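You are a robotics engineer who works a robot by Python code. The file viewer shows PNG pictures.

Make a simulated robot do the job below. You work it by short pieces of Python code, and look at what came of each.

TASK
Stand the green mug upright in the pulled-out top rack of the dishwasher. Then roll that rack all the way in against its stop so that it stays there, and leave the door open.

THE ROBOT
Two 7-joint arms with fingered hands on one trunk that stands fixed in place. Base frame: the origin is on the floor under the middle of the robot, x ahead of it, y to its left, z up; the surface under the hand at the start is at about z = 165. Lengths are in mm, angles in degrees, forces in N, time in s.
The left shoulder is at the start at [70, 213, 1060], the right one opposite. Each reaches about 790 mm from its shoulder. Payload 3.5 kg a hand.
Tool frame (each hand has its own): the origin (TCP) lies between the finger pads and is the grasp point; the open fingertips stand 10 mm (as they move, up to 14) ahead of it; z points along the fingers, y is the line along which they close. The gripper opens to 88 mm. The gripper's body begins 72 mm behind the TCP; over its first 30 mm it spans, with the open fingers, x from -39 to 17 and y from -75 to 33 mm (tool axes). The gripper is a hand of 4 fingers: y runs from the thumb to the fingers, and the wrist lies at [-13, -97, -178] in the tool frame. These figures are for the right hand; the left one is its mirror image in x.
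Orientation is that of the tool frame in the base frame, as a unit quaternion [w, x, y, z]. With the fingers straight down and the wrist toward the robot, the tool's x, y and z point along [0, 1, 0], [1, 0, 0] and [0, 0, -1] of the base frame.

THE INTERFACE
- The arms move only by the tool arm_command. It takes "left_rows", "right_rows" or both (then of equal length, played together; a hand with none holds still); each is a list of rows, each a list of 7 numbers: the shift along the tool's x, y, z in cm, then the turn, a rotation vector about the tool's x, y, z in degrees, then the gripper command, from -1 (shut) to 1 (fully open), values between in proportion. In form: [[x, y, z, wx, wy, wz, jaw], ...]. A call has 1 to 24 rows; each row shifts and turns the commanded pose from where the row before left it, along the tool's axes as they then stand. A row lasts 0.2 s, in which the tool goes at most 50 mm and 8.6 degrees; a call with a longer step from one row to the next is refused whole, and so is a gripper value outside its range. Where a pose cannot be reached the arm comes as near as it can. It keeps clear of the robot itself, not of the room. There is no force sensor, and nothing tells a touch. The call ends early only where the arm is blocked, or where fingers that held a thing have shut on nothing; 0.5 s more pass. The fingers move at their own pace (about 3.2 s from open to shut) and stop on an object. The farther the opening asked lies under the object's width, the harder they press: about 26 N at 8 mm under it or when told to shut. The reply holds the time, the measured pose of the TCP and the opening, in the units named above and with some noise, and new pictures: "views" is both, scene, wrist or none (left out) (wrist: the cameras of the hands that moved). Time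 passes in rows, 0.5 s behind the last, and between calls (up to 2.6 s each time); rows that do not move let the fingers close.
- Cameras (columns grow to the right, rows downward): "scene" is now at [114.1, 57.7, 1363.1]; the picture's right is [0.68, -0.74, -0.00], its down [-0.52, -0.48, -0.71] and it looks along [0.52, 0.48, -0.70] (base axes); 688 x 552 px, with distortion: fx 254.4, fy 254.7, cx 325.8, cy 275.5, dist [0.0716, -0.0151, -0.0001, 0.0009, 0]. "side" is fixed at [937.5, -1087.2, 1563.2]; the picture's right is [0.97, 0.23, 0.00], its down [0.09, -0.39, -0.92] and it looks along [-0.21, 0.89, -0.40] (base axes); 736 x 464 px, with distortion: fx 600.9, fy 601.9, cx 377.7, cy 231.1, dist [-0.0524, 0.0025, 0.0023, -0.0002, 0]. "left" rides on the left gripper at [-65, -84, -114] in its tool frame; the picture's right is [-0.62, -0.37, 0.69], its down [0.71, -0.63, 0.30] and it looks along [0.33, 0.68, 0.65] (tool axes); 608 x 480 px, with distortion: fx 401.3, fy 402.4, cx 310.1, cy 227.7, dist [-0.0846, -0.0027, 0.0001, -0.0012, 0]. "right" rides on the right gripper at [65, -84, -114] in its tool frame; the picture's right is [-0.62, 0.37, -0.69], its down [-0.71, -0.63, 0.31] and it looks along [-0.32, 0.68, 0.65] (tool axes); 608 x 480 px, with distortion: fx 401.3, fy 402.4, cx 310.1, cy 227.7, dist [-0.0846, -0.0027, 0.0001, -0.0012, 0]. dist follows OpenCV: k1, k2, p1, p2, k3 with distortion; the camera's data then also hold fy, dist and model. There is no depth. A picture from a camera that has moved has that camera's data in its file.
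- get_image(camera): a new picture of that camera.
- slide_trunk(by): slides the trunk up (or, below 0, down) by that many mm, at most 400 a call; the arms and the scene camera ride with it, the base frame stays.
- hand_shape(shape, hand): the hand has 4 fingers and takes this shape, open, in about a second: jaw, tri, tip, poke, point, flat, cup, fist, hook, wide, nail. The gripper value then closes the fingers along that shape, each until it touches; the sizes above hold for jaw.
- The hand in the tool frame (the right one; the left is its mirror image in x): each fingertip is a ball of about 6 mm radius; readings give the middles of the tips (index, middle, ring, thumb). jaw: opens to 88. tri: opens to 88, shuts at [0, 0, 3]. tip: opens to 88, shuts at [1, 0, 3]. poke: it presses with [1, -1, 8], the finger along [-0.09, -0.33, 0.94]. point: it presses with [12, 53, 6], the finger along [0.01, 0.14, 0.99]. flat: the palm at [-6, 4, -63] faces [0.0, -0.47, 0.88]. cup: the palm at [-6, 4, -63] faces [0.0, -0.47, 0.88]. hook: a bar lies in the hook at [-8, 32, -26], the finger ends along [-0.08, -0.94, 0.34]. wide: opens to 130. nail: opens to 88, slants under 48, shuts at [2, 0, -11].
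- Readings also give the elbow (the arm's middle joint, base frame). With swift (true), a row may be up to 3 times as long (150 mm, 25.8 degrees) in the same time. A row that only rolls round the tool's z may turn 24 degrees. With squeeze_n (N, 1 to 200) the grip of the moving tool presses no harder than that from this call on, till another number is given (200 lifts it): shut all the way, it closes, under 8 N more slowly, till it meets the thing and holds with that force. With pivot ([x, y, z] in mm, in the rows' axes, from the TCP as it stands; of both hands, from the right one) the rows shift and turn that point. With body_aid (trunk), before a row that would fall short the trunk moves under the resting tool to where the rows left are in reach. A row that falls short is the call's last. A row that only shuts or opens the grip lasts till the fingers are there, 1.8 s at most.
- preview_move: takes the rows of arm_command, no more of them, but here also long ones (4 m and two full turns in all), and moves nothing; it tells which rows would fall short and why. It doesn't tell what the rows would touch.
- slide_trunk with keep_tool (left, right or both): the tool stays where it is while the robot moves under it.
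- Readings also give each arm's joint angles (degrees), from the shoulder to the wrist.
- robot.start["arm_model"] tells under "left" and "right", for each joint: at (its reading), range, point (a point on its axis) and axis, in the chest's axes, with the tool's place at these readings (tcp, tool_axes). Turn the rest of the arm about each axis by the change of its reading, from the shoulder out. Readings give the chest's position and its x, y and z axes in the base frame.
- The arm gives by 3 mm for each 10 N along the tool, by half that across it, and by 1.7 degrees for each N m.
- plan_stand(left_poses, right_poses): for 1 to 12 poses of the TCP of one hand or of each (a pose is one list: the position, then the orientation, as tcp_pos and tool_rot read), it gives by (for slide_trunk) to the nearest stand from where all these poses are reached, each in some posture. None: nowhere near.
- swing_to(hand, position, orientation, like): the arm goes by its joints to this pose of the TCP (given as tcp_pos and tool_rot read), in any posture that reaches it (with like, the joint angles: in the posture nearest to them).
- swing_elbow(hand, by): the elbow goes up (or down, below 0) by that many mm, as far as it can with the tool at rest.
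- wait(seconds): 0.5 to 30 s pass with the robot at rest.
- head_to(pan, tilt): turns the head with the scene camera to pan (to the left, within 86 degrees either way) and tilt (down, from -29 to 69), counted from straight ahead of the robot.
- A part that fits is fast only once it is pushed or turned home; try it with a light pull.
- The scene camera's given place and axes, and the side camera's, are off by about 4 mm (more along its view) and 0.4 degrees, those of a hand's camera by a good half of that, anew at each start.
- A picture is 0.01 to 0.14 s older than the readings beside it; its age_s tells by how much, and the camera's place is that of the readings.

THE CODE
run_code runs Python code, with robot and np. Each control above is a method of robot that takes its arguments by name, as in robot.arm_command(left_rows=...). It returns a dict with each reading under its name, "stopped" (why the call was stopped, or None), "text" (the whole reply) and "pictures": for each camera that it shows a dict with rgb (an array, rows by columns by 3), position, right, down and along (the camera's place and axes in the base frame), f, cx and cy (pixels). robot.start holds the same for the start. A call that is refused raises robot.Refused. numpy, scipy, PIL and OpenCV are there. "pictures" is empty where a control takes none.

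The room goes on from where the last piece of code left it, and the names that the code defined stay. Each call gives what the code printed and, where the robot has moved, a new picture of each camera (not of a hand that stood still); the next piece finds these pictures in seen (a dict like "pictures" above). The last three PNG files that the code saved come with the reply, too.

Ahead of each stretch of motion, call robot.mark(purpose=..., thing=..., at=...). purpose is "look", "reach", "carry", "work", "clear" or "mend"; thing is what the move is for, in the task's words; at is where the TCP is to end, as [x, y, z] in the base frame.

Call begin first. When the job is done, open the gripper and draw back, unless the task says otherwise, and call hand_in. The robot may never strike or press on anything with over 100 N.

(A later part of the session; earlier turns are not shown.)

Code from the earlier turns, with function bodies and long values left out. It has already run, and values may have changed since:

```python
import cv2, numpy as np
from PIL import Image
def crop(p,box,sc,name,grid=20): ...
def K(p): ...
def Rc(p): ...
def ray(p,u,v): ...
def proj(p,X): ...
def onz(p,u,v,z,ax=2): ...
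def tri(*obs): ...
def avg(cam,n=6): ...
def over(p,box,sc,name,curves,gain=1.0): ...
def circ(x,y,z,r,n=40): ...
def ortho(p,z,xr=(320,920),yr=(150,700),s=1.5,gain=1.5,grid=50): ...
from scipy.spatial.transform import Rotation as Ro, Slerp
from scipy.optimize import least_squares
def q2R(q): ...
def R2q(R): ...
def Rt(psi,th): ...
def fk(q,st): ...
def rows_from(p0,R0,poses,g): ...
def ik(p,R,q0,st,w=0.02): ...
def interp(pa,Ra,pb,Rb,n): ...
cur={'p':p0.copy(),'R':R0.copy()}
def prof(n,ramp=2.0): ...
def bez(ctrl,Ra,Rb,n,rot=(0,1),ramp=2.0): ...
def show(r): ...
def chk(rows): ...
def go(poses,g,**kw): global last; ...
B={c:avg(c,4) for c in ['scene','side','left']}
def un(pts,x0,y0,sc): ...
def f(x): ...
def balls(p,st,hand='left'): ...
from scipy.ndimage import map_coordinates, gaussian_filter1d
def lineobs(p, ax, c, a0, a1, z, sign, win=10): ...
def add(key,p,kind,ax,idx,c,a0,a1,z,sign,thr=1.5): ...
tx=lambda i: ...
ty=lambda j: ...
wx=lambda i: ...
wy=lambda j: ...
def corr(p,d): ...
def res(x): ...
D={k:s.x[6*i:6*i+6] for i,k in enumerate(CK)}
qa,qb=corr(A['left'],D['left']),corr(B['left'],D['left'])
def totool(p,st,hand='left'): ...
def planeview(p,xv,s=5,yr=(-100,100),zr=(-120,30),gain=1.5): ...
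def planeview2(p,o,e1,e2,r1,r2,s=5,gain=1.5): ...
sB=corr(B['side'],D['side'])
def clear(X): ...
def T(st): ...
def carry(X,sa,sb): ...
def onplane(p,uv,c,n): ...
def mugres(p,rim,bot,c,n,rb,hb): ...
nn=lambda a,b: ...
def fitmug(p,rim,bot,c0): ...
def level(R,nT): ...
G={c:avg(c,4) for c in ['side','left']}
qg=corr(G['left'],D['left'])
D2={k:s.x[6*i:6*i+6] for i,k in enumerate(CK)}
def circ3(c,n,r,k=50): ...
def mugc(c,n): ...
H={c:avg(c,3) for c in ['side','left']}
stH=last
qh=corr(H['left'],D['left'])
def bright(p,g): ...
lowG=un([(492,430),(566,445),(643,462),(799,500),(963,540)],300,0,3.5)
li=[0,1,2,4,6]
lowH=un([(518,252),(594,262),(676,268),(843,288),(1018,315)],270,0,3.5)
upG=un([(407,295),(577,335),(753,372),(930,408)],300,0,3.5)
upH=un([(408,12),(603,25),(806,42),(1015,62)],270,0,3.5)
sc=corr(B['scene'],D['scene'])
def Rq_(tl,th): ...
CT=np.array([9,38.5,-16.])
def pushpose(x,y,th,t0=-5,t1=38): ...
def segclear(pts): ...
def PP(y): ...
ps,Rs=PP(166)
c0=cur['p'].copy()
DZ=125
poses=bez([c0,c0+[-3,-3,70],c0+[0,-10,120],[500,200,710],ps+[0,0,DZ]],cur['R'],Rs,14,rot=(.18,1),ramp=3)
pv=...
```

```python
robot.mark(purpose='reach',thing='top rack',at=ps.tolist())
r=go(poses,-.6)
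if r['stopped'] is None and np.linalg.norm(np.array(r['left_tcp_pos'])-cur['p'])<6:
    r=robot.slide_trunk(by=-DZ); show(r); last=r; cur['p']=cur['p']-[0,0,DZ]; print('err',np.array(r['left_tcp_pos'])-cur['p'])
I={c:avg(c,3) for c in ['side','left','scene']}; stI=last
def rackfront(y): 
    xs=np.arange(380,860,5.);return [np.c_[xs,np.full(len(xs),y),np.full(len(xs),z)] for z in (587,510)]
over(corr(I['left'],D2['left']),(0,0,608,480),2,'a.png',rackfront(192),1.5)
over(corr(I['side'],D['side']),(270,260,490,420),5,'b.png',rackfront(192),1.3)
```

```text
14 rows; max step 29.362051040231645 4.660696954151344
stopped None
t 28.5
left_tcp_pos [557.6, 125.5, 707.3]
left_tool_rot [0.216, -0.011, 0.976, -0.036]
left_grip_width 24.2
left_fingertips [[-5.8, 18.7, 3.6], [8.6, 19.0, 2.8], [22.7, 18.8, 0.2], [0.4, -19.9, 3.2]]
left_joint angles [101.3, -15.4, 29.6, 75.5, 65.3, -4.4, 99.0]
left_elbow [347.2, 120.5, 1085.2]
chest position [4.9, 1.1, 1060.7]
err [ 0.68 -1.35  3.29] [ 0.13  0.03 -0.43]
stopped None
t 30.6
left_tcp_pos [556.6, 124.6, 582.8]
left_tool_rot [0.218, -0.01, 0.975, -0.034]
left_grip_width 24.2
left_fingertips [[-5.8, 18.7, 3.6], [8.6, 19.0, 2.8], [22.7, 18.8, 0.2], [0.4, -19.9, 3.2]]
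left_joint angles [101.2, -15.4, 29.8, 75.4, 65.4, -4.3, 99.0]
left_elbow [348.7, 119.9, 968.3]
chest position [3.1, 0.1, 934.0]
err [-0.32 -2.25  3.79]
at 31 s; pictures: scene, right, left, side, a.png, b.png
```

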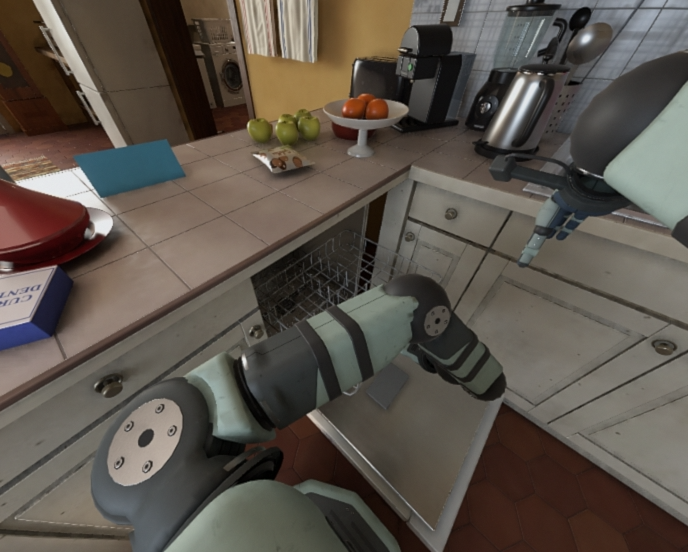

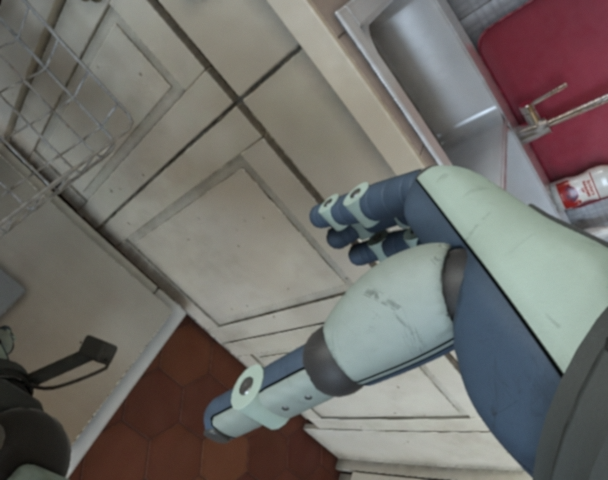

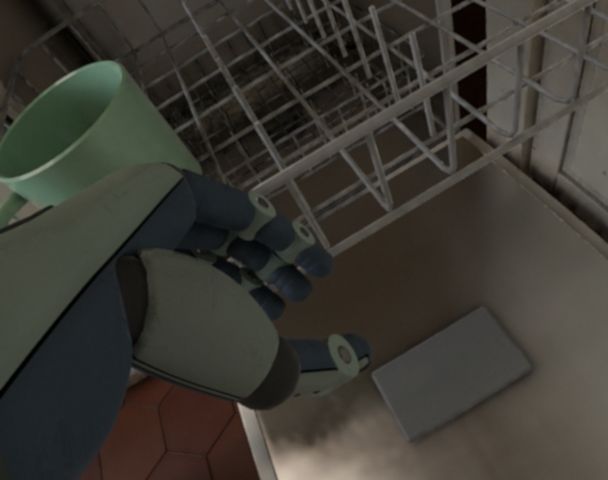

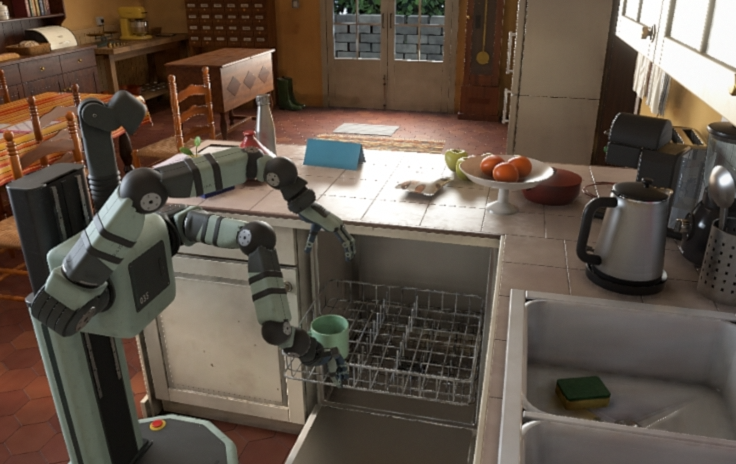

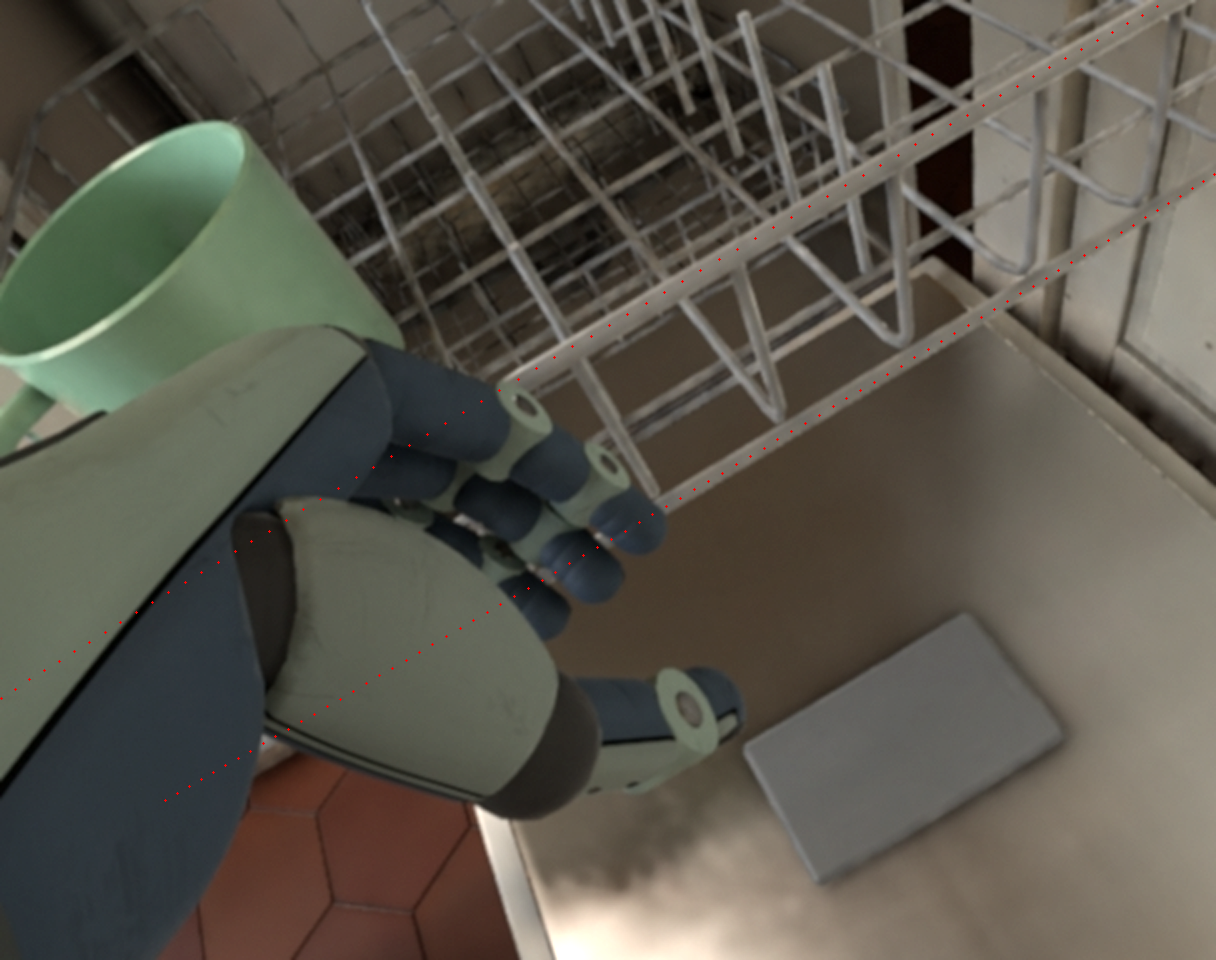

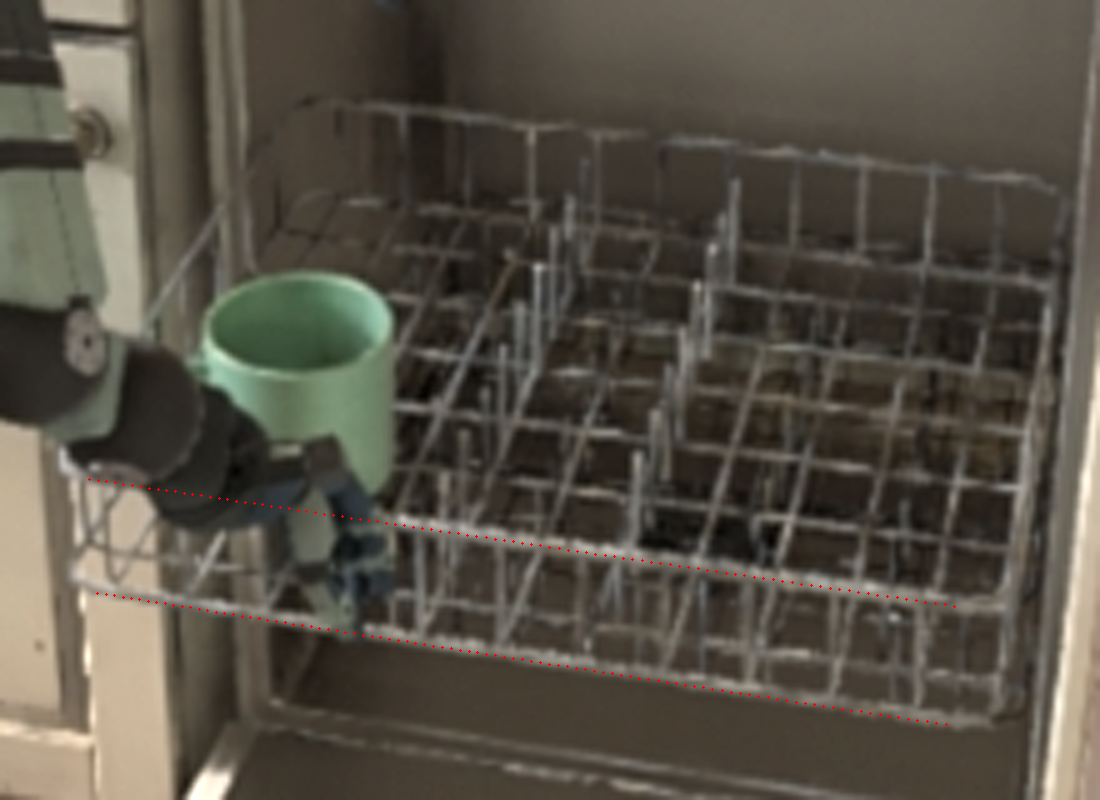

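```python
def PQ(y):
    p,R=PP(y); return p-[0,0,6],R
robot.mark(purpose='work',thing='top rack',at=PQ(596)[0].tolist())
ys=[176,186,194,203,215,231,249,267,285,303,318,326]
r=go([PQ(y) for y in ys],-.6)
def look(y,box=(0,0,608,480)):
    J={c:avg(c,3) for c in ['side','left']}
    over(corr(J['left'],D2['left']),box,2,'a.png',rackfront(y),1.8)
    over(corr(J['side'],D['side']),(270,220,490,420),5,'b.png',rackfront(y),1.6)
    return J
p,R=T(last); yw=(p+R@CT)[1]; print('wire at',p+R@CT)
J=look(yw); stJ=last
```

```text
12 rows; max step 18.44640156317589 1.654054054054054
stopped None
t 33.5
left_tcp_pos [556.7, 288.7, 566.3]
left_tool_rot [0.214, 0.015, 0.974, 0.073]
left_grip_width 25.0
left_fingertips [[-5.8, 18.7, 3.6], [9.1, 20.5, 3.2], [22.7, 18.8, 0.2], [0.4, -19.9, 3.2]]
left_joint angles [98.5, -4.3, 16.4, 81.2, 62.3, 6.8, 94.4]
left_elbow [364.9, 182.6, 951.3]
chest position [3.4, 0.6, 934.0]
err [-0.22 -0.8   1.57] [-0.09  0.23 -0.08]
wire at [541.75 325.14 582.65]
at 33 s; pictures: scene, left, side, a.png, b.png
```

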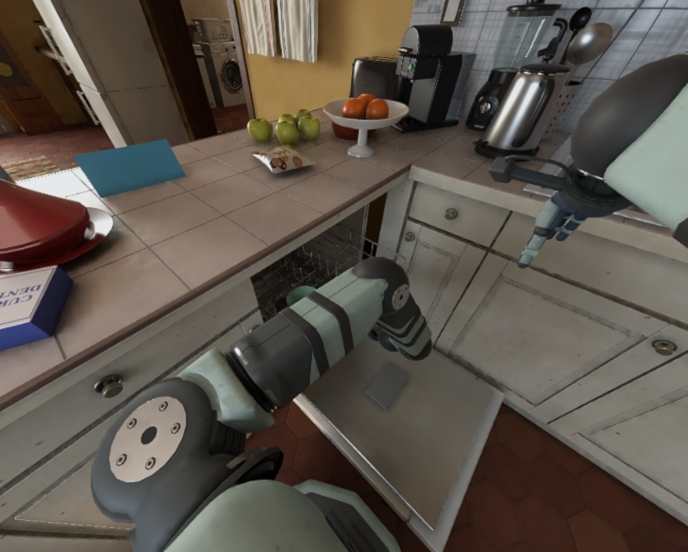

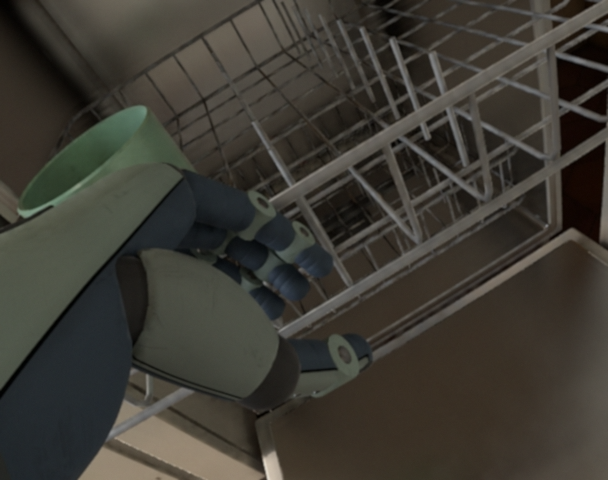

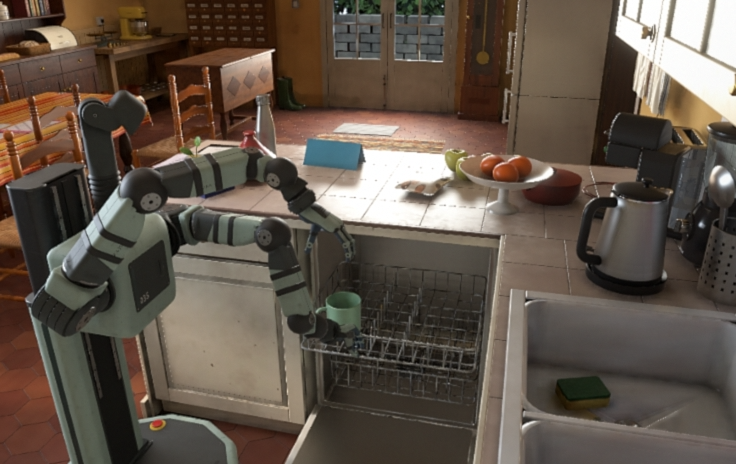

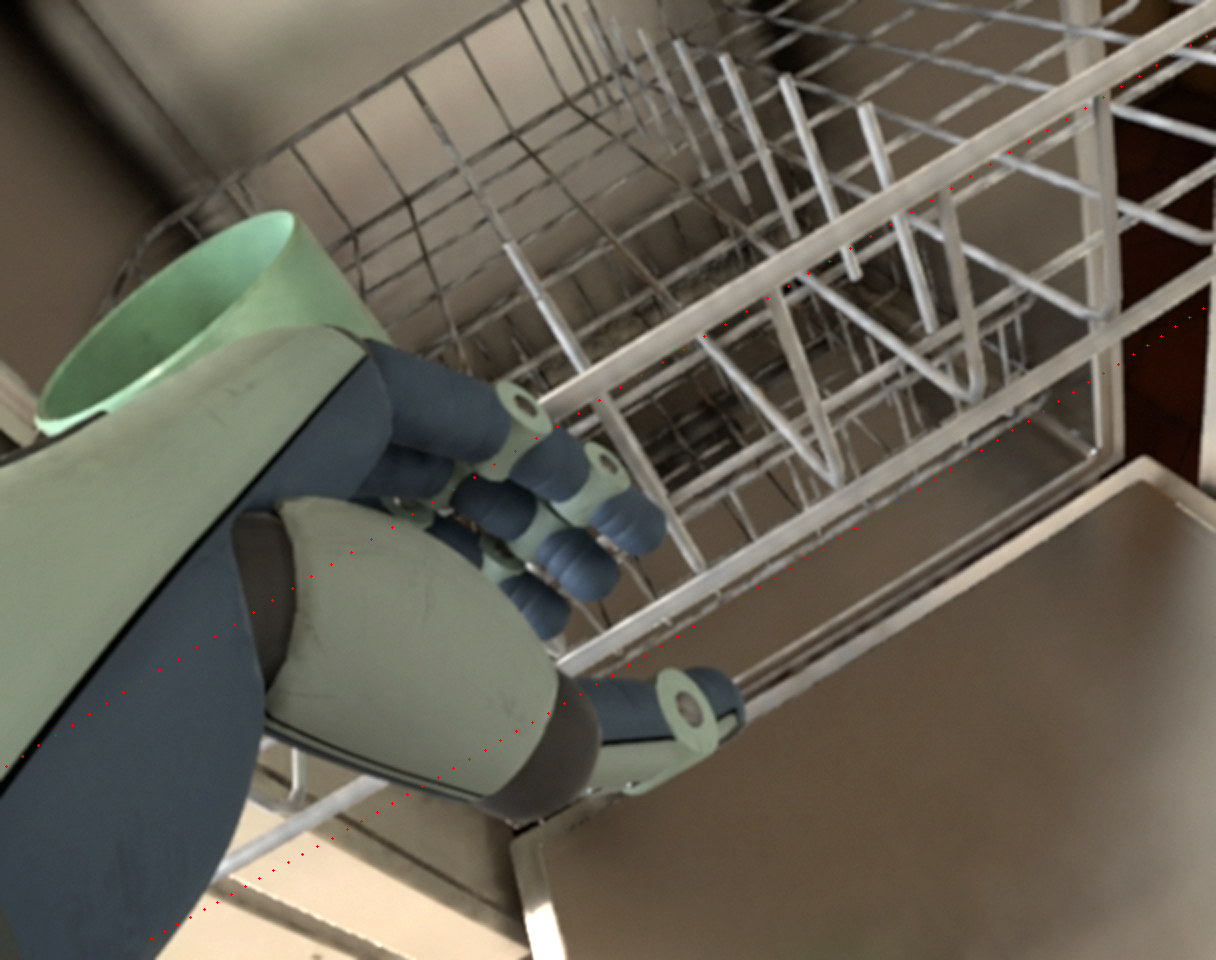

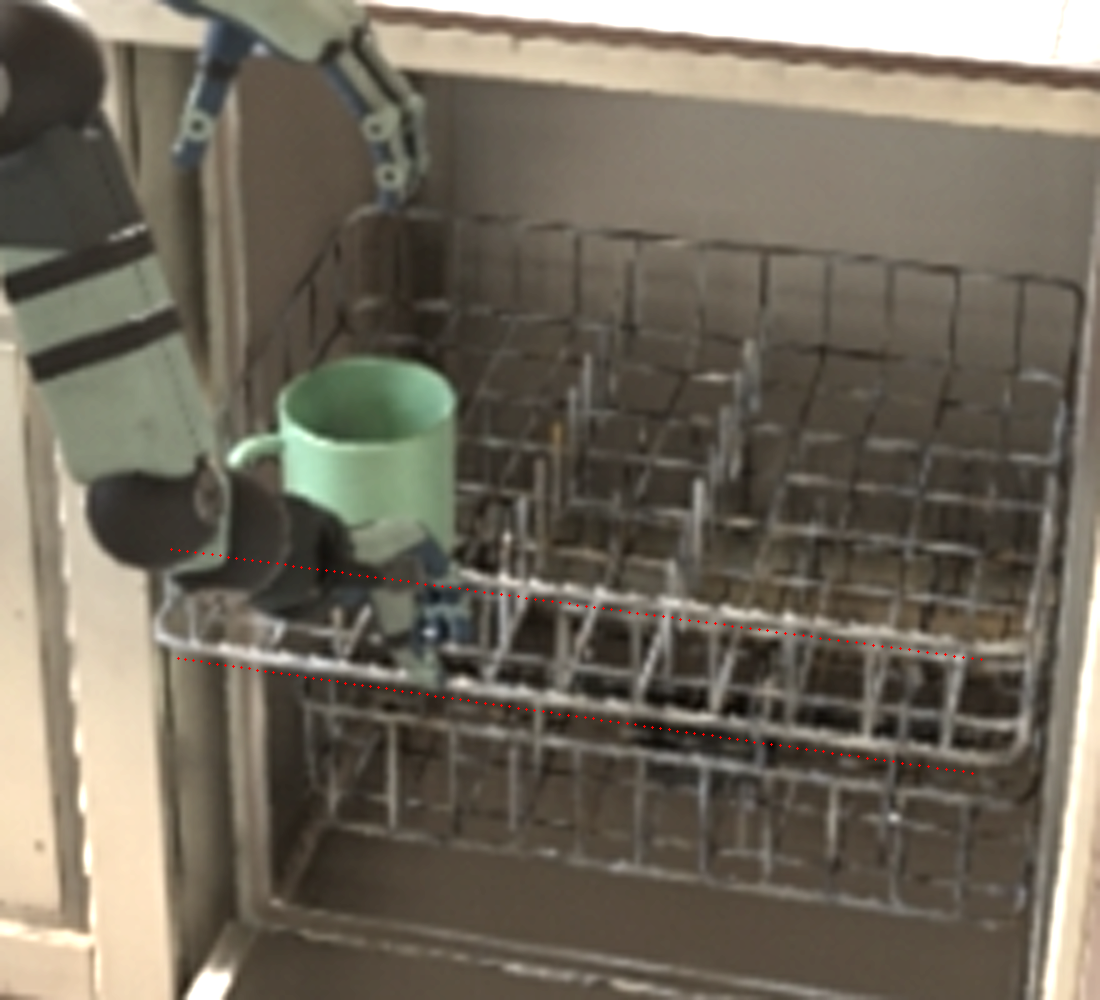

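```python
qj=corr(J['left'],D2['left'])
print([onz(qj,*u,510) for u in un([(600,645),(900,462),(1150,305)],0,0,2)],[onz(qj,*u,587) for u in un([(600,380),(900,197),(1150,50)],0,0,2)])
print([onz(sB,*u,z) for u,z in zip(un([(660,760),(660,875)],270,220,5),(287,200))])
ys=[334,348,366,386,406,426,446,466,486,504,520,534,546,555,561]
r=go([PQ(y) for y in ys],-.6)
p,R=T(last); yw=(p+R@CT)[1]; print('wire at',p+R@CT)
Kk=look(yw); stK=last
```

```text
[array([534.97, 336.11, 510.  ]), array([631.83, 336.46, 510.  ]), array([717.46, 336.51, 510.  ])] [array([572.32, 331.31, 587.  ]), array([647.08, 331.9 , 587.  ]), array([714.99, 331.5 , 587.  ])]
[array([626.31, 588.07, 287.  ]), array([630.77, 574.15, 200.  ])]
15 rows; max step 20.81035586202033 1.8378378378378433
stopped None
t 36.9
left_tcp_pos [556.1, 530.8, 553.4]
left_tool_rot [0.21, 0.055, 0.943, 0.252]
left_grip_width 24.5
left_fingertips [[-5.8, 18.7, 3.6], [10.3, 19.2, 3.6], [22.7, 18.8, 0.2], [0.4, -19.9, 3.2]]
left_joint angles [82.4, 10.0, -4.7, 59.7, 54.2, 16.3, 81.5]
left_elbow [353.8, 265.5, 867.2]
chest position [3.3, 0.9, 935.7]
err [-0.82 -2.21  0.91] [ 0.04 -0.08 -0.15]
wire at [541.09 558.83 581.83]
at 37 s; pictures: scene, left, side, a.png, b.png
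```

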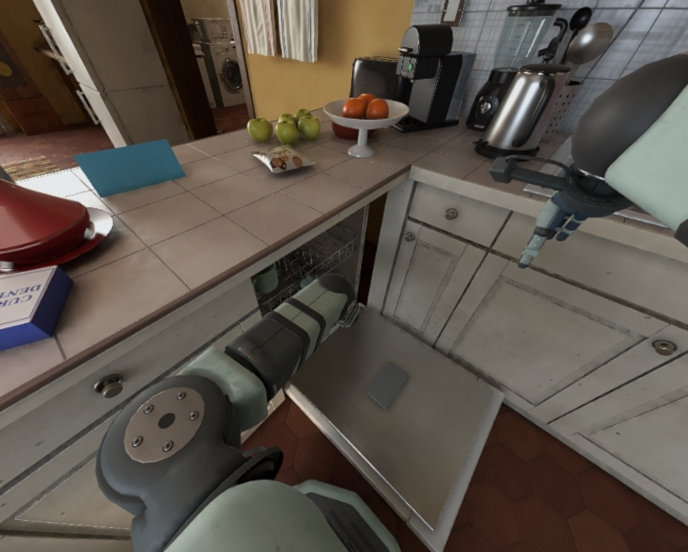

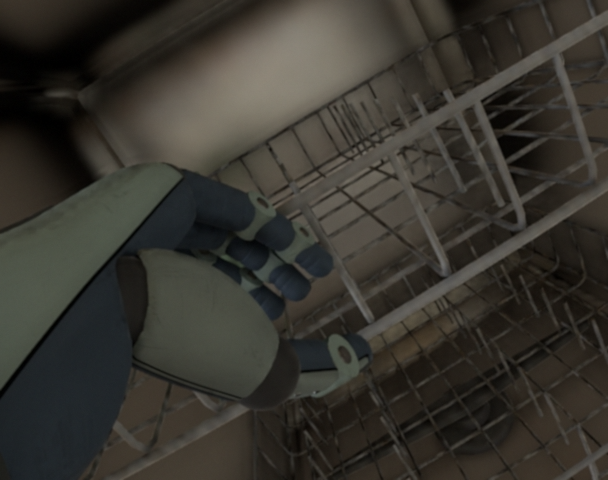

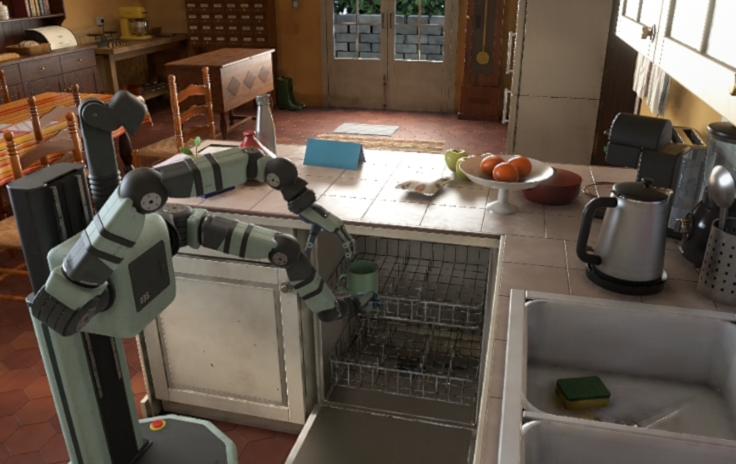

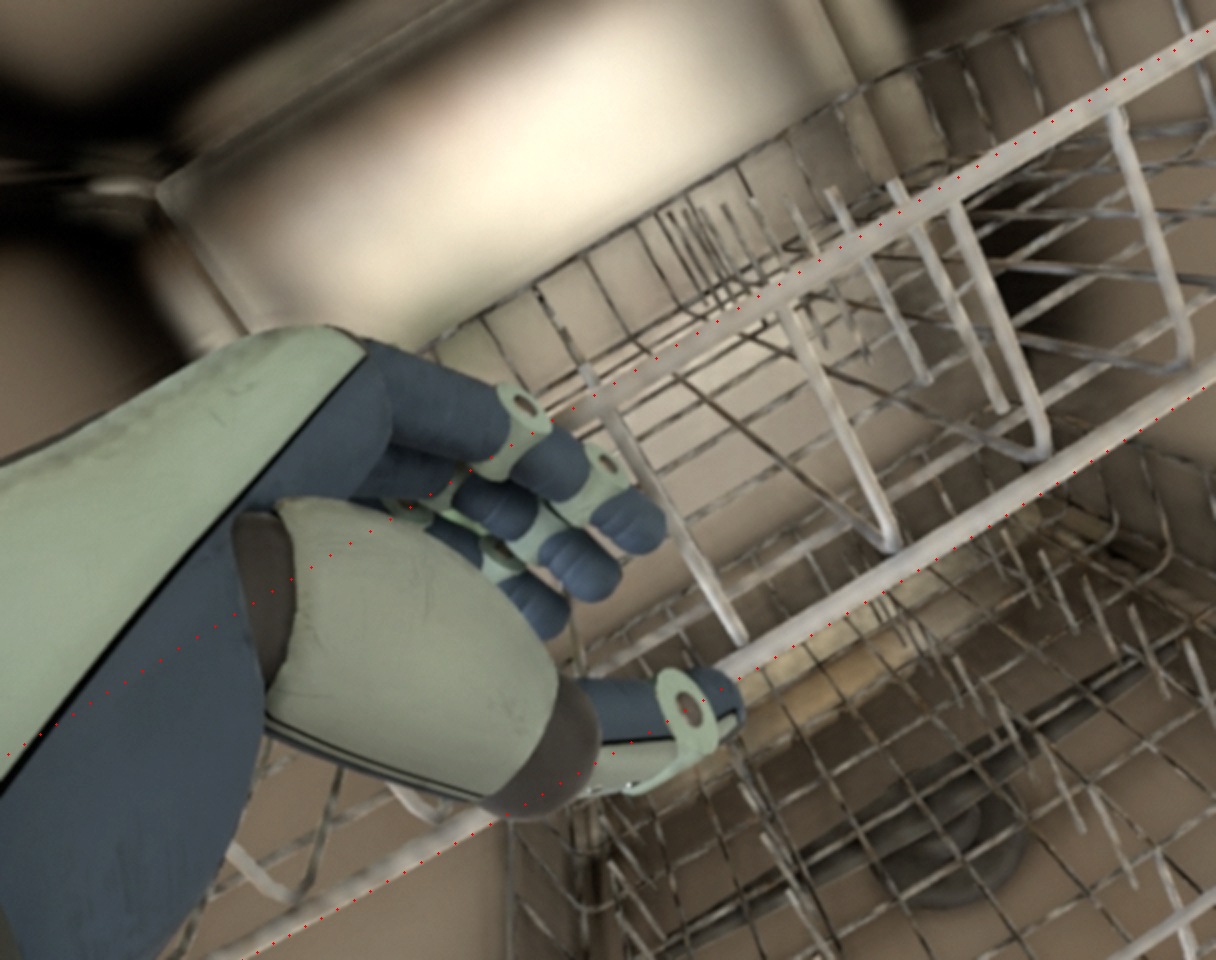

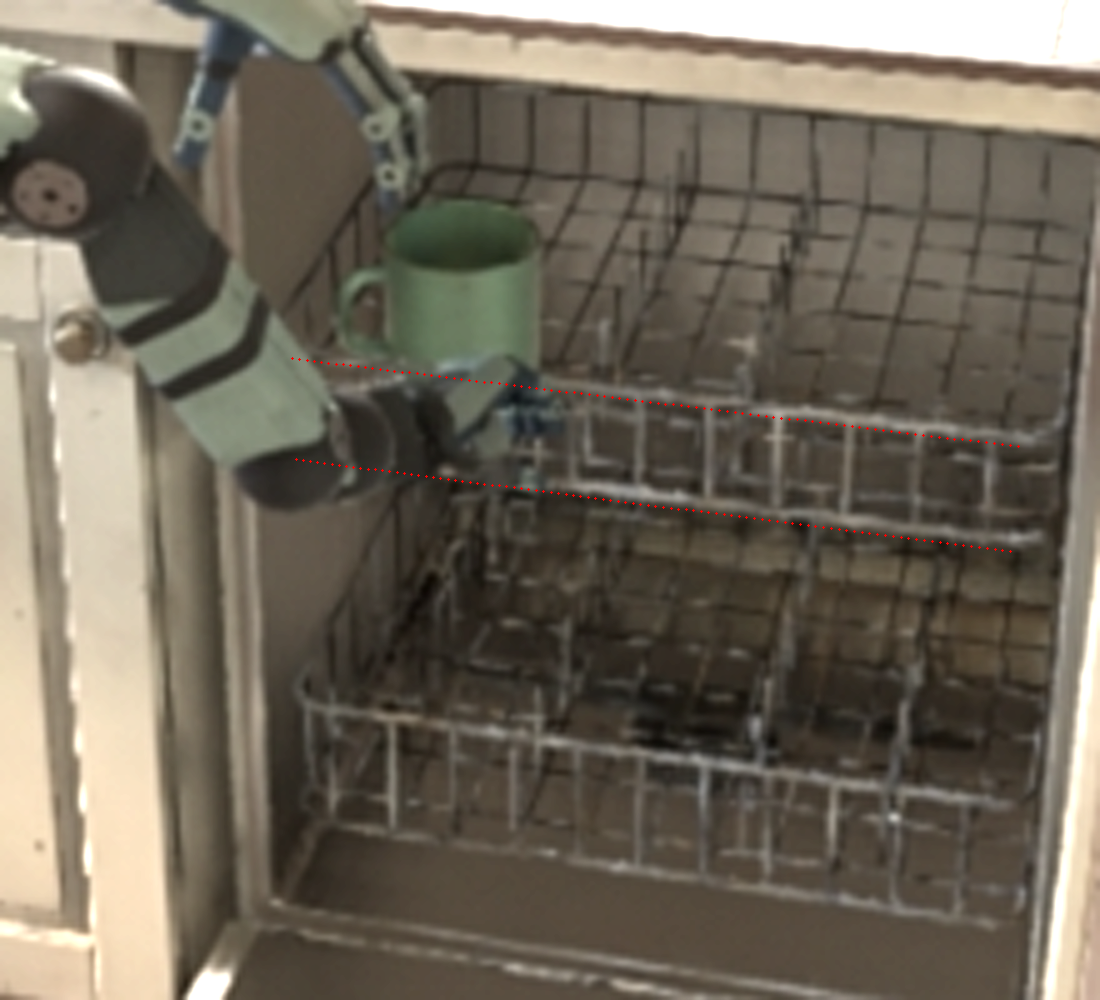

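```python
def state():
    p,R=T(last); lag=cur['p'][1]-p[1]; ft=np.array(last['left_fingertips'])[:3,1]
    print('  -> wire',(p+R@CT)[1].round(1),'lag',lag.round(1),'tips y',ft); return lag>4.5 or ft.min()<16.5
yc=588
r=go([PQ(y) for y in (567,574,580,585,588)],-.6)
hit=state()
while not hit and yc<599 and r['stopped'] is None:
    yc+=6; r=go([PQ(yc-3),PQ(yc)],-.6); hit=state()
p,R=T(last); yw=(p+R@CT)[1]
L=look(yw); stL=last
```

```text
5 rows; max step 7.0 0.0
stopped None
t 38.2
left_tcp_pos [555.4, 557.3, 554.7]
left_tool_rot [0.21, 0.055, 0.943, 0.252]
left_grip_width 23.9
left_fingertips [[-5.8, 18.7, 3.6], [8.9, 17.5, 2.5], [22.8, 18.5, -0.1], [0.4, -19.9, 3.2]]
left_joint angles [81.4, 12.7, -6.2, 56.8, 50.7, 16.3, 79.3]
left_elbow [351.1, 280.3, 862.7]
chest position [3.3, 2.1, 934.5]
err [-1.52 -2.71  2.21] [ 0.04 -0.08 -0.15]
  -> wire 585.3 lag 2.7 tips y [18.7 17.5 18.5]
2 rows; max step 3.0000000000000004 0.0
stopped None
t 39.0
left_tcp_pos [555.3, 559.0, 554.5]
left_tool_rot [0.209, 0.053, 0.942, 0.255]
left_grip_width 23.1
left_fingertips [[-5.8, 18.7, 3.6], [9.0, 14.2, 2.3], [23.0, 15.7, 0.5], [0.4, -19.9, 3.2]]
left_joint angles [80.9, 12.9, -6.3, 55.8, 50.7, 15.9, 78.9]
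left_elbow [347.6, 281.5, 862.3]
chest position [3.6, -0.8, 934.4]
err [-1.62 -7.01  2.01] [-0.35  0.08 -0.26]
  -> wire 586.8 lag 7.0 tips y [18.7 14.2 15.7]
at 39 s; pictures: scene, left, side, a.png, b.png
```

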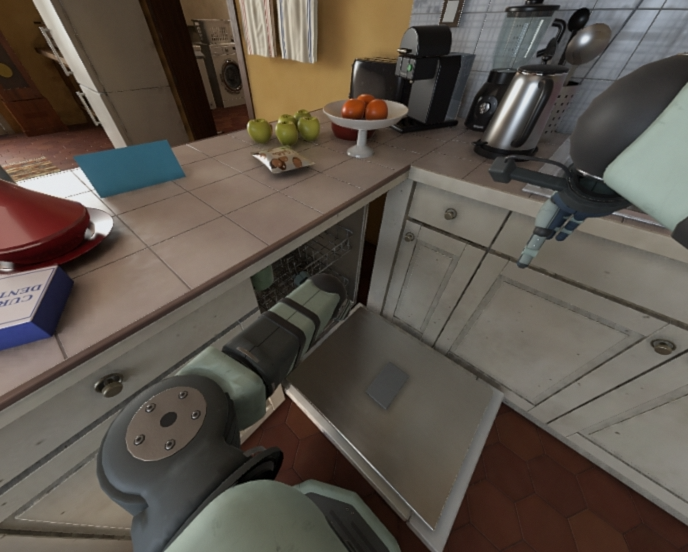

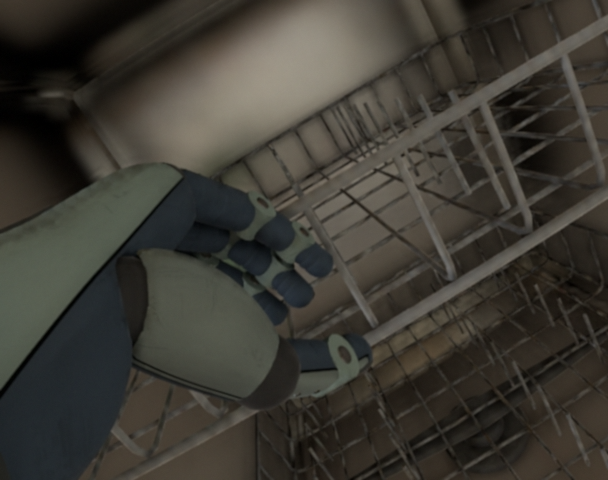

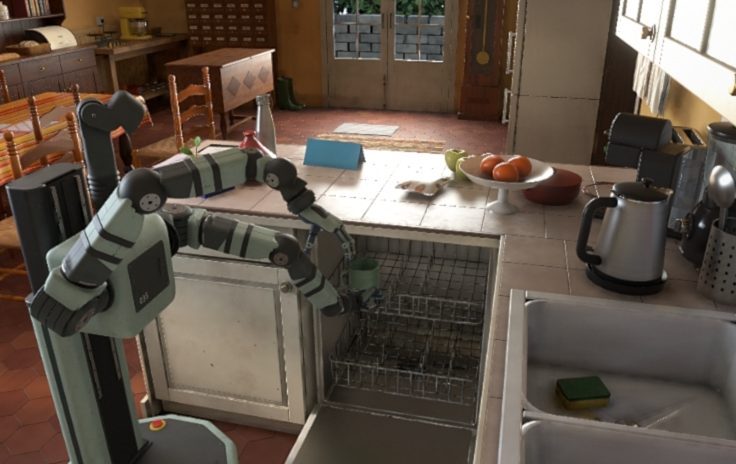

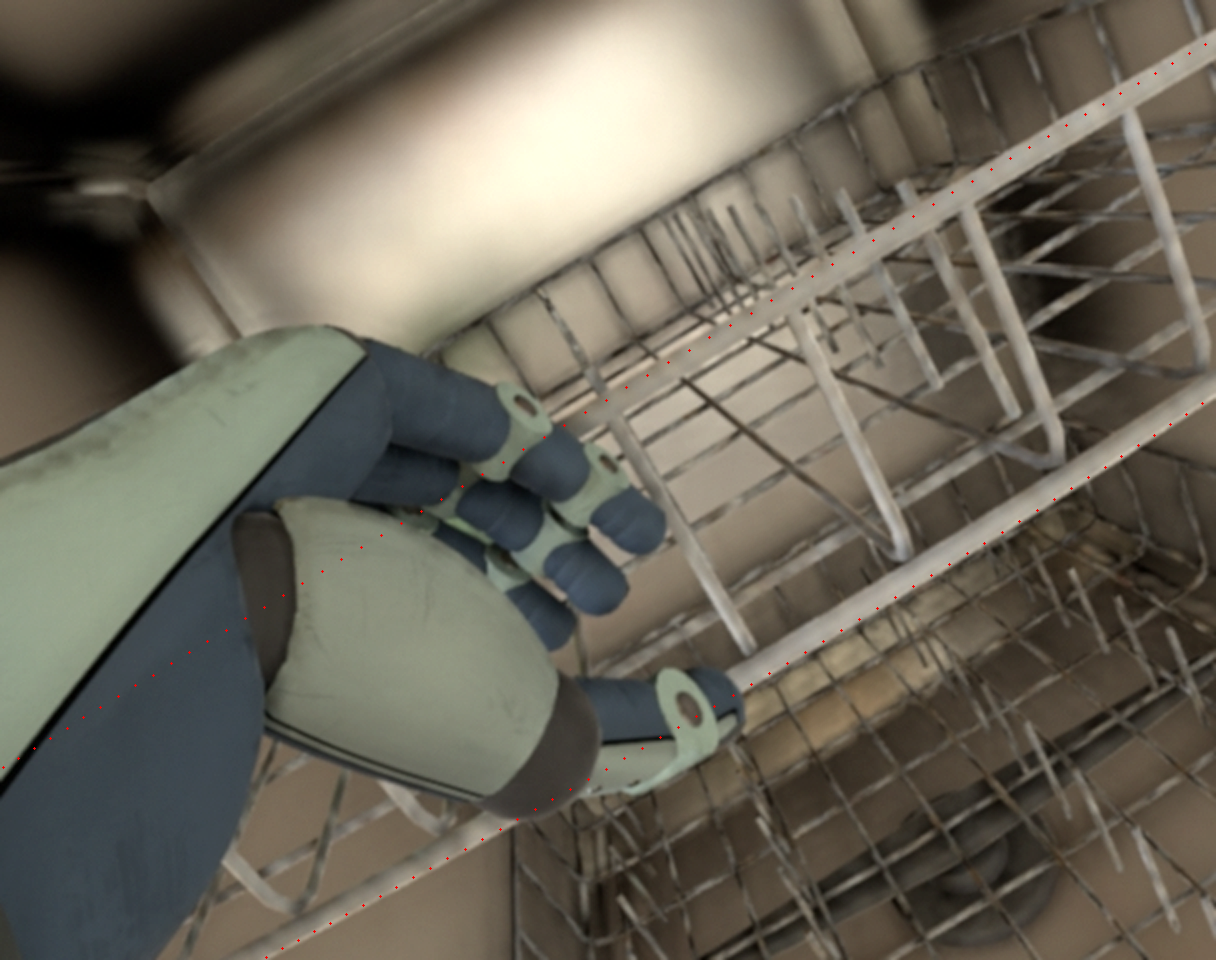

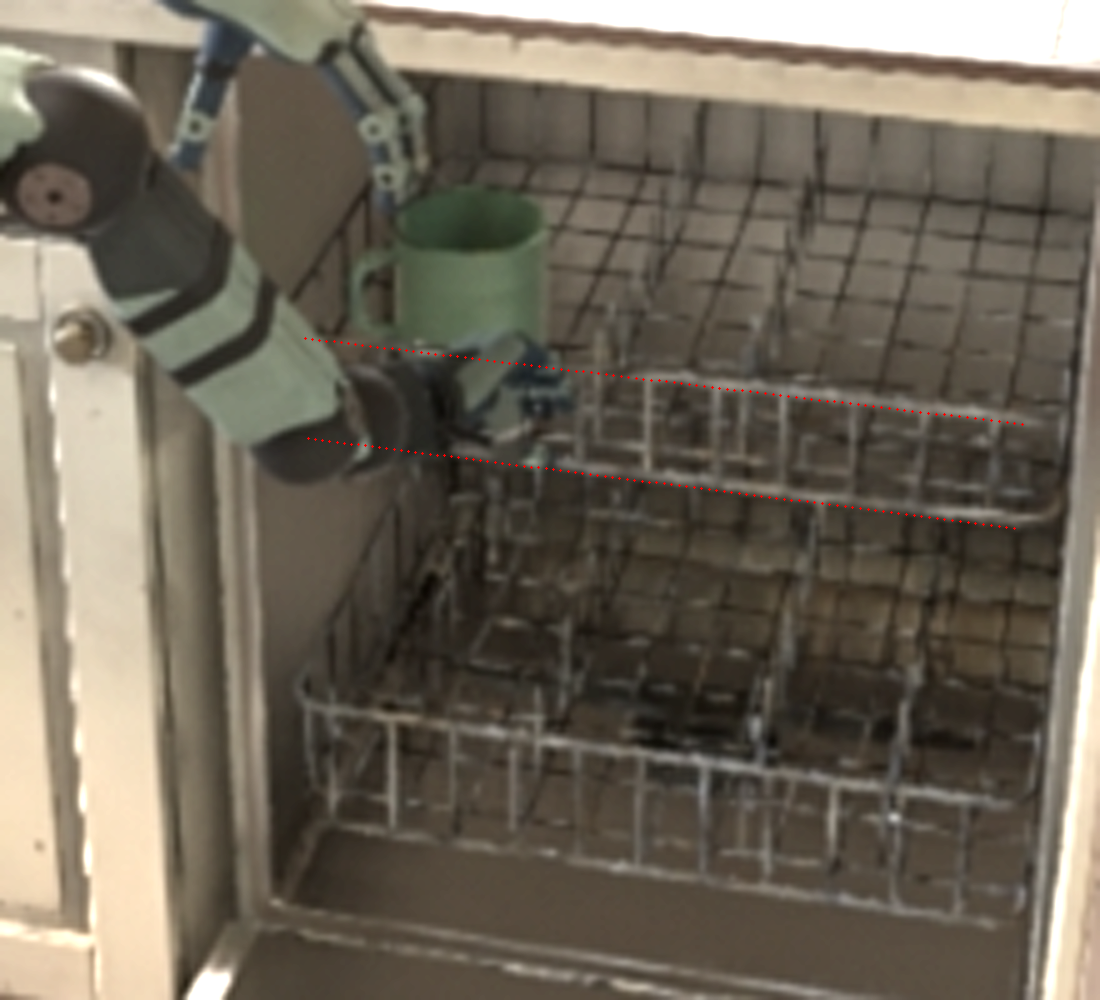

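```python
M={c:avg(c,6) for c in ['side','scene']}
sM=corr(M['side'],D2['side']); cM=corr(M['scene'],D2['scene'])
im=planeview2(sM,[0,586,0],[1,0,0],[0,0,-1],(320,920),(-640,-140),2,2.0);Image.fromarray(im).save('a.png')
g=M['side']['rgb'].astype(float).mean(2)
def phase(z0,z1):
    xs=np.arange(590,860,.5);zs=np.arange(z0,z1,2.);X,Z=np.meshgrid(xs,zs);uv=proj(sM,np.c_[X.ravel(),np.full(X.size,586.),Z.ravel()])
    v=map_coordinates(g,[uv[:,1],uv[:,0]],order=1).reshape(X.shape).mean(0);v=gaussian_filter1d(v,3)
    return [xs[(abs(xs-c)<12)][v[abs(xs-c)<12].argmax()] for c in 388.5+45*np.arange(5,11)]
print(np.array(phase(525,575)),np.array(phase(215,275)))
ql=corr(L['left'],D2['left'])
print('back wire',[onz(ql,*u,587) for u in un([(640,228),(855,98)],0,0,2)])
```

```text
[615.5 661.  705.  750.  792.5 840.5] [615.  660.  705.5 750.5 794.  839. ]
back wire [array([650.22, 982.37, 587.  ]), array([ 840.01, 1015.88,  587.  ])]
at 39 s; pictures: a.png
```

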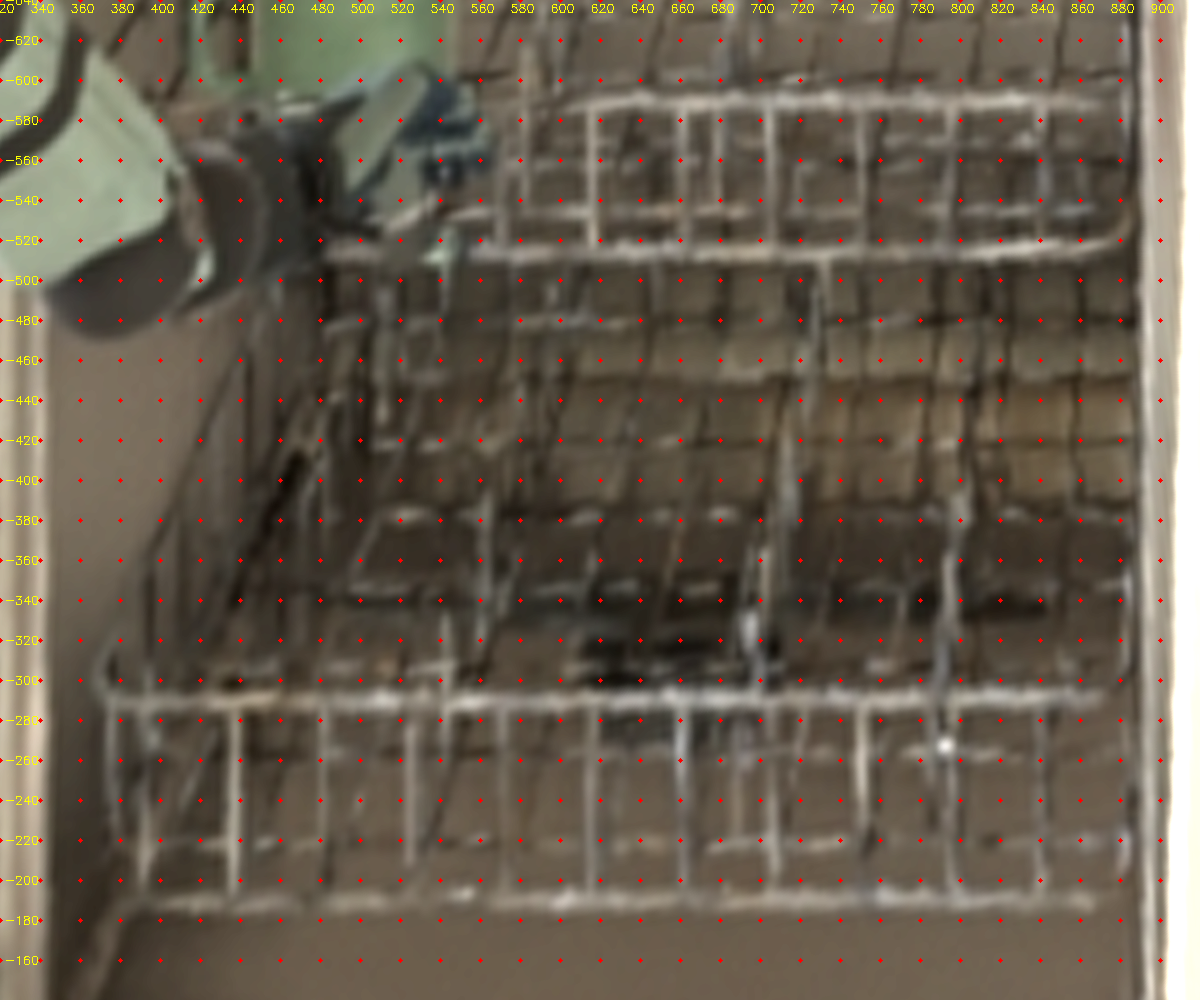

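```python
c0=cur['p'].copy(); pe=np.array([555,350,610.])
poses=bez([c0,c0+[0,-90,0],pe],cur['R'],Rq_(18,25),14,rot=(.2,1),ramp=4)
pv=robot.preview_move(left_rows=rows_from(cur['p'],cur['R'],poses,1));print(pv['text'])
if 'every row is in reach' in pv['text']:
    robot.mark(purpose='clear',thing='top rack',at=pe.tolist())
    r=go(poses,np.clip(-.6+0.17*(np.arange(14)-3),-.6,1))
N={c:avg(c,6) for c in ['side','left','scene']}
sN=corr(N['side'],D2['side'])
Image.fromarray(planeview2(sN,[0,586,0],[1,0,0],[0,0,-1],(320,920),(-760,-140),1.8,2.0)).save('a.png')
for nm,p in (('pressed',sM),('free',sN)):
    print(nm,[lineobs(p,1,590,a,b,z,1,14)[1] for z in (587,510) for a,b in ((620,720),(720,840))])
over(corr(N['left'],D2['left']),(0,0,608,480),2,'b.png',rackfront(586)+[circ(457,719,617,53)],1.8)
over(sN,(325,240,405,310),10,'c.png',[circ(457,719,617,53),circ(457,719,530,53)],1.8)
```

```text
every row is in reach
left fingertips at the last pose, as now bent (base frame): [[560.0, 367.0, 616.0], [547.0, 365.0, 611.0], [533.0, 367.0, 607.0], [555.0, 330.0, 603.0]]
14 rows; max step 21.24255462186733 1.4150943396226465
stopped None
t 42.3
left_tcp_pos [554.3, 347.6, 612.7]
left_tool_rot [0.215, 0.031, 0.964, 0.152]
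left_grip_width 79.1
left_fingertips [[-4.7, 44.9, 3.5], [10.5, 44.7, 3.8], [23.6, 45.2, 0.1], [0.4, -46.8, 2.0]]
left_joint angles [102.8, -2.5, 11.5, 86.4, 66.0, 9.1, 93.2]
left_elbow [362.3, 196.0, 975.5]
chest position [3.2, 0.4, 934.7]
err [-0.7 -2.4  2.7] [ 0.   -0.09 -0.35]
pressed [np.float64(589.75), np.float64(590.5), np.float64(592.25), np.float64(593.0)]
free [np.float64(589.75), np.float64(590.5), np.float64(592.5), np.float64(593.5)]
at 43 s; pictures: scene, left, side, a.png, b.png, c.png
```

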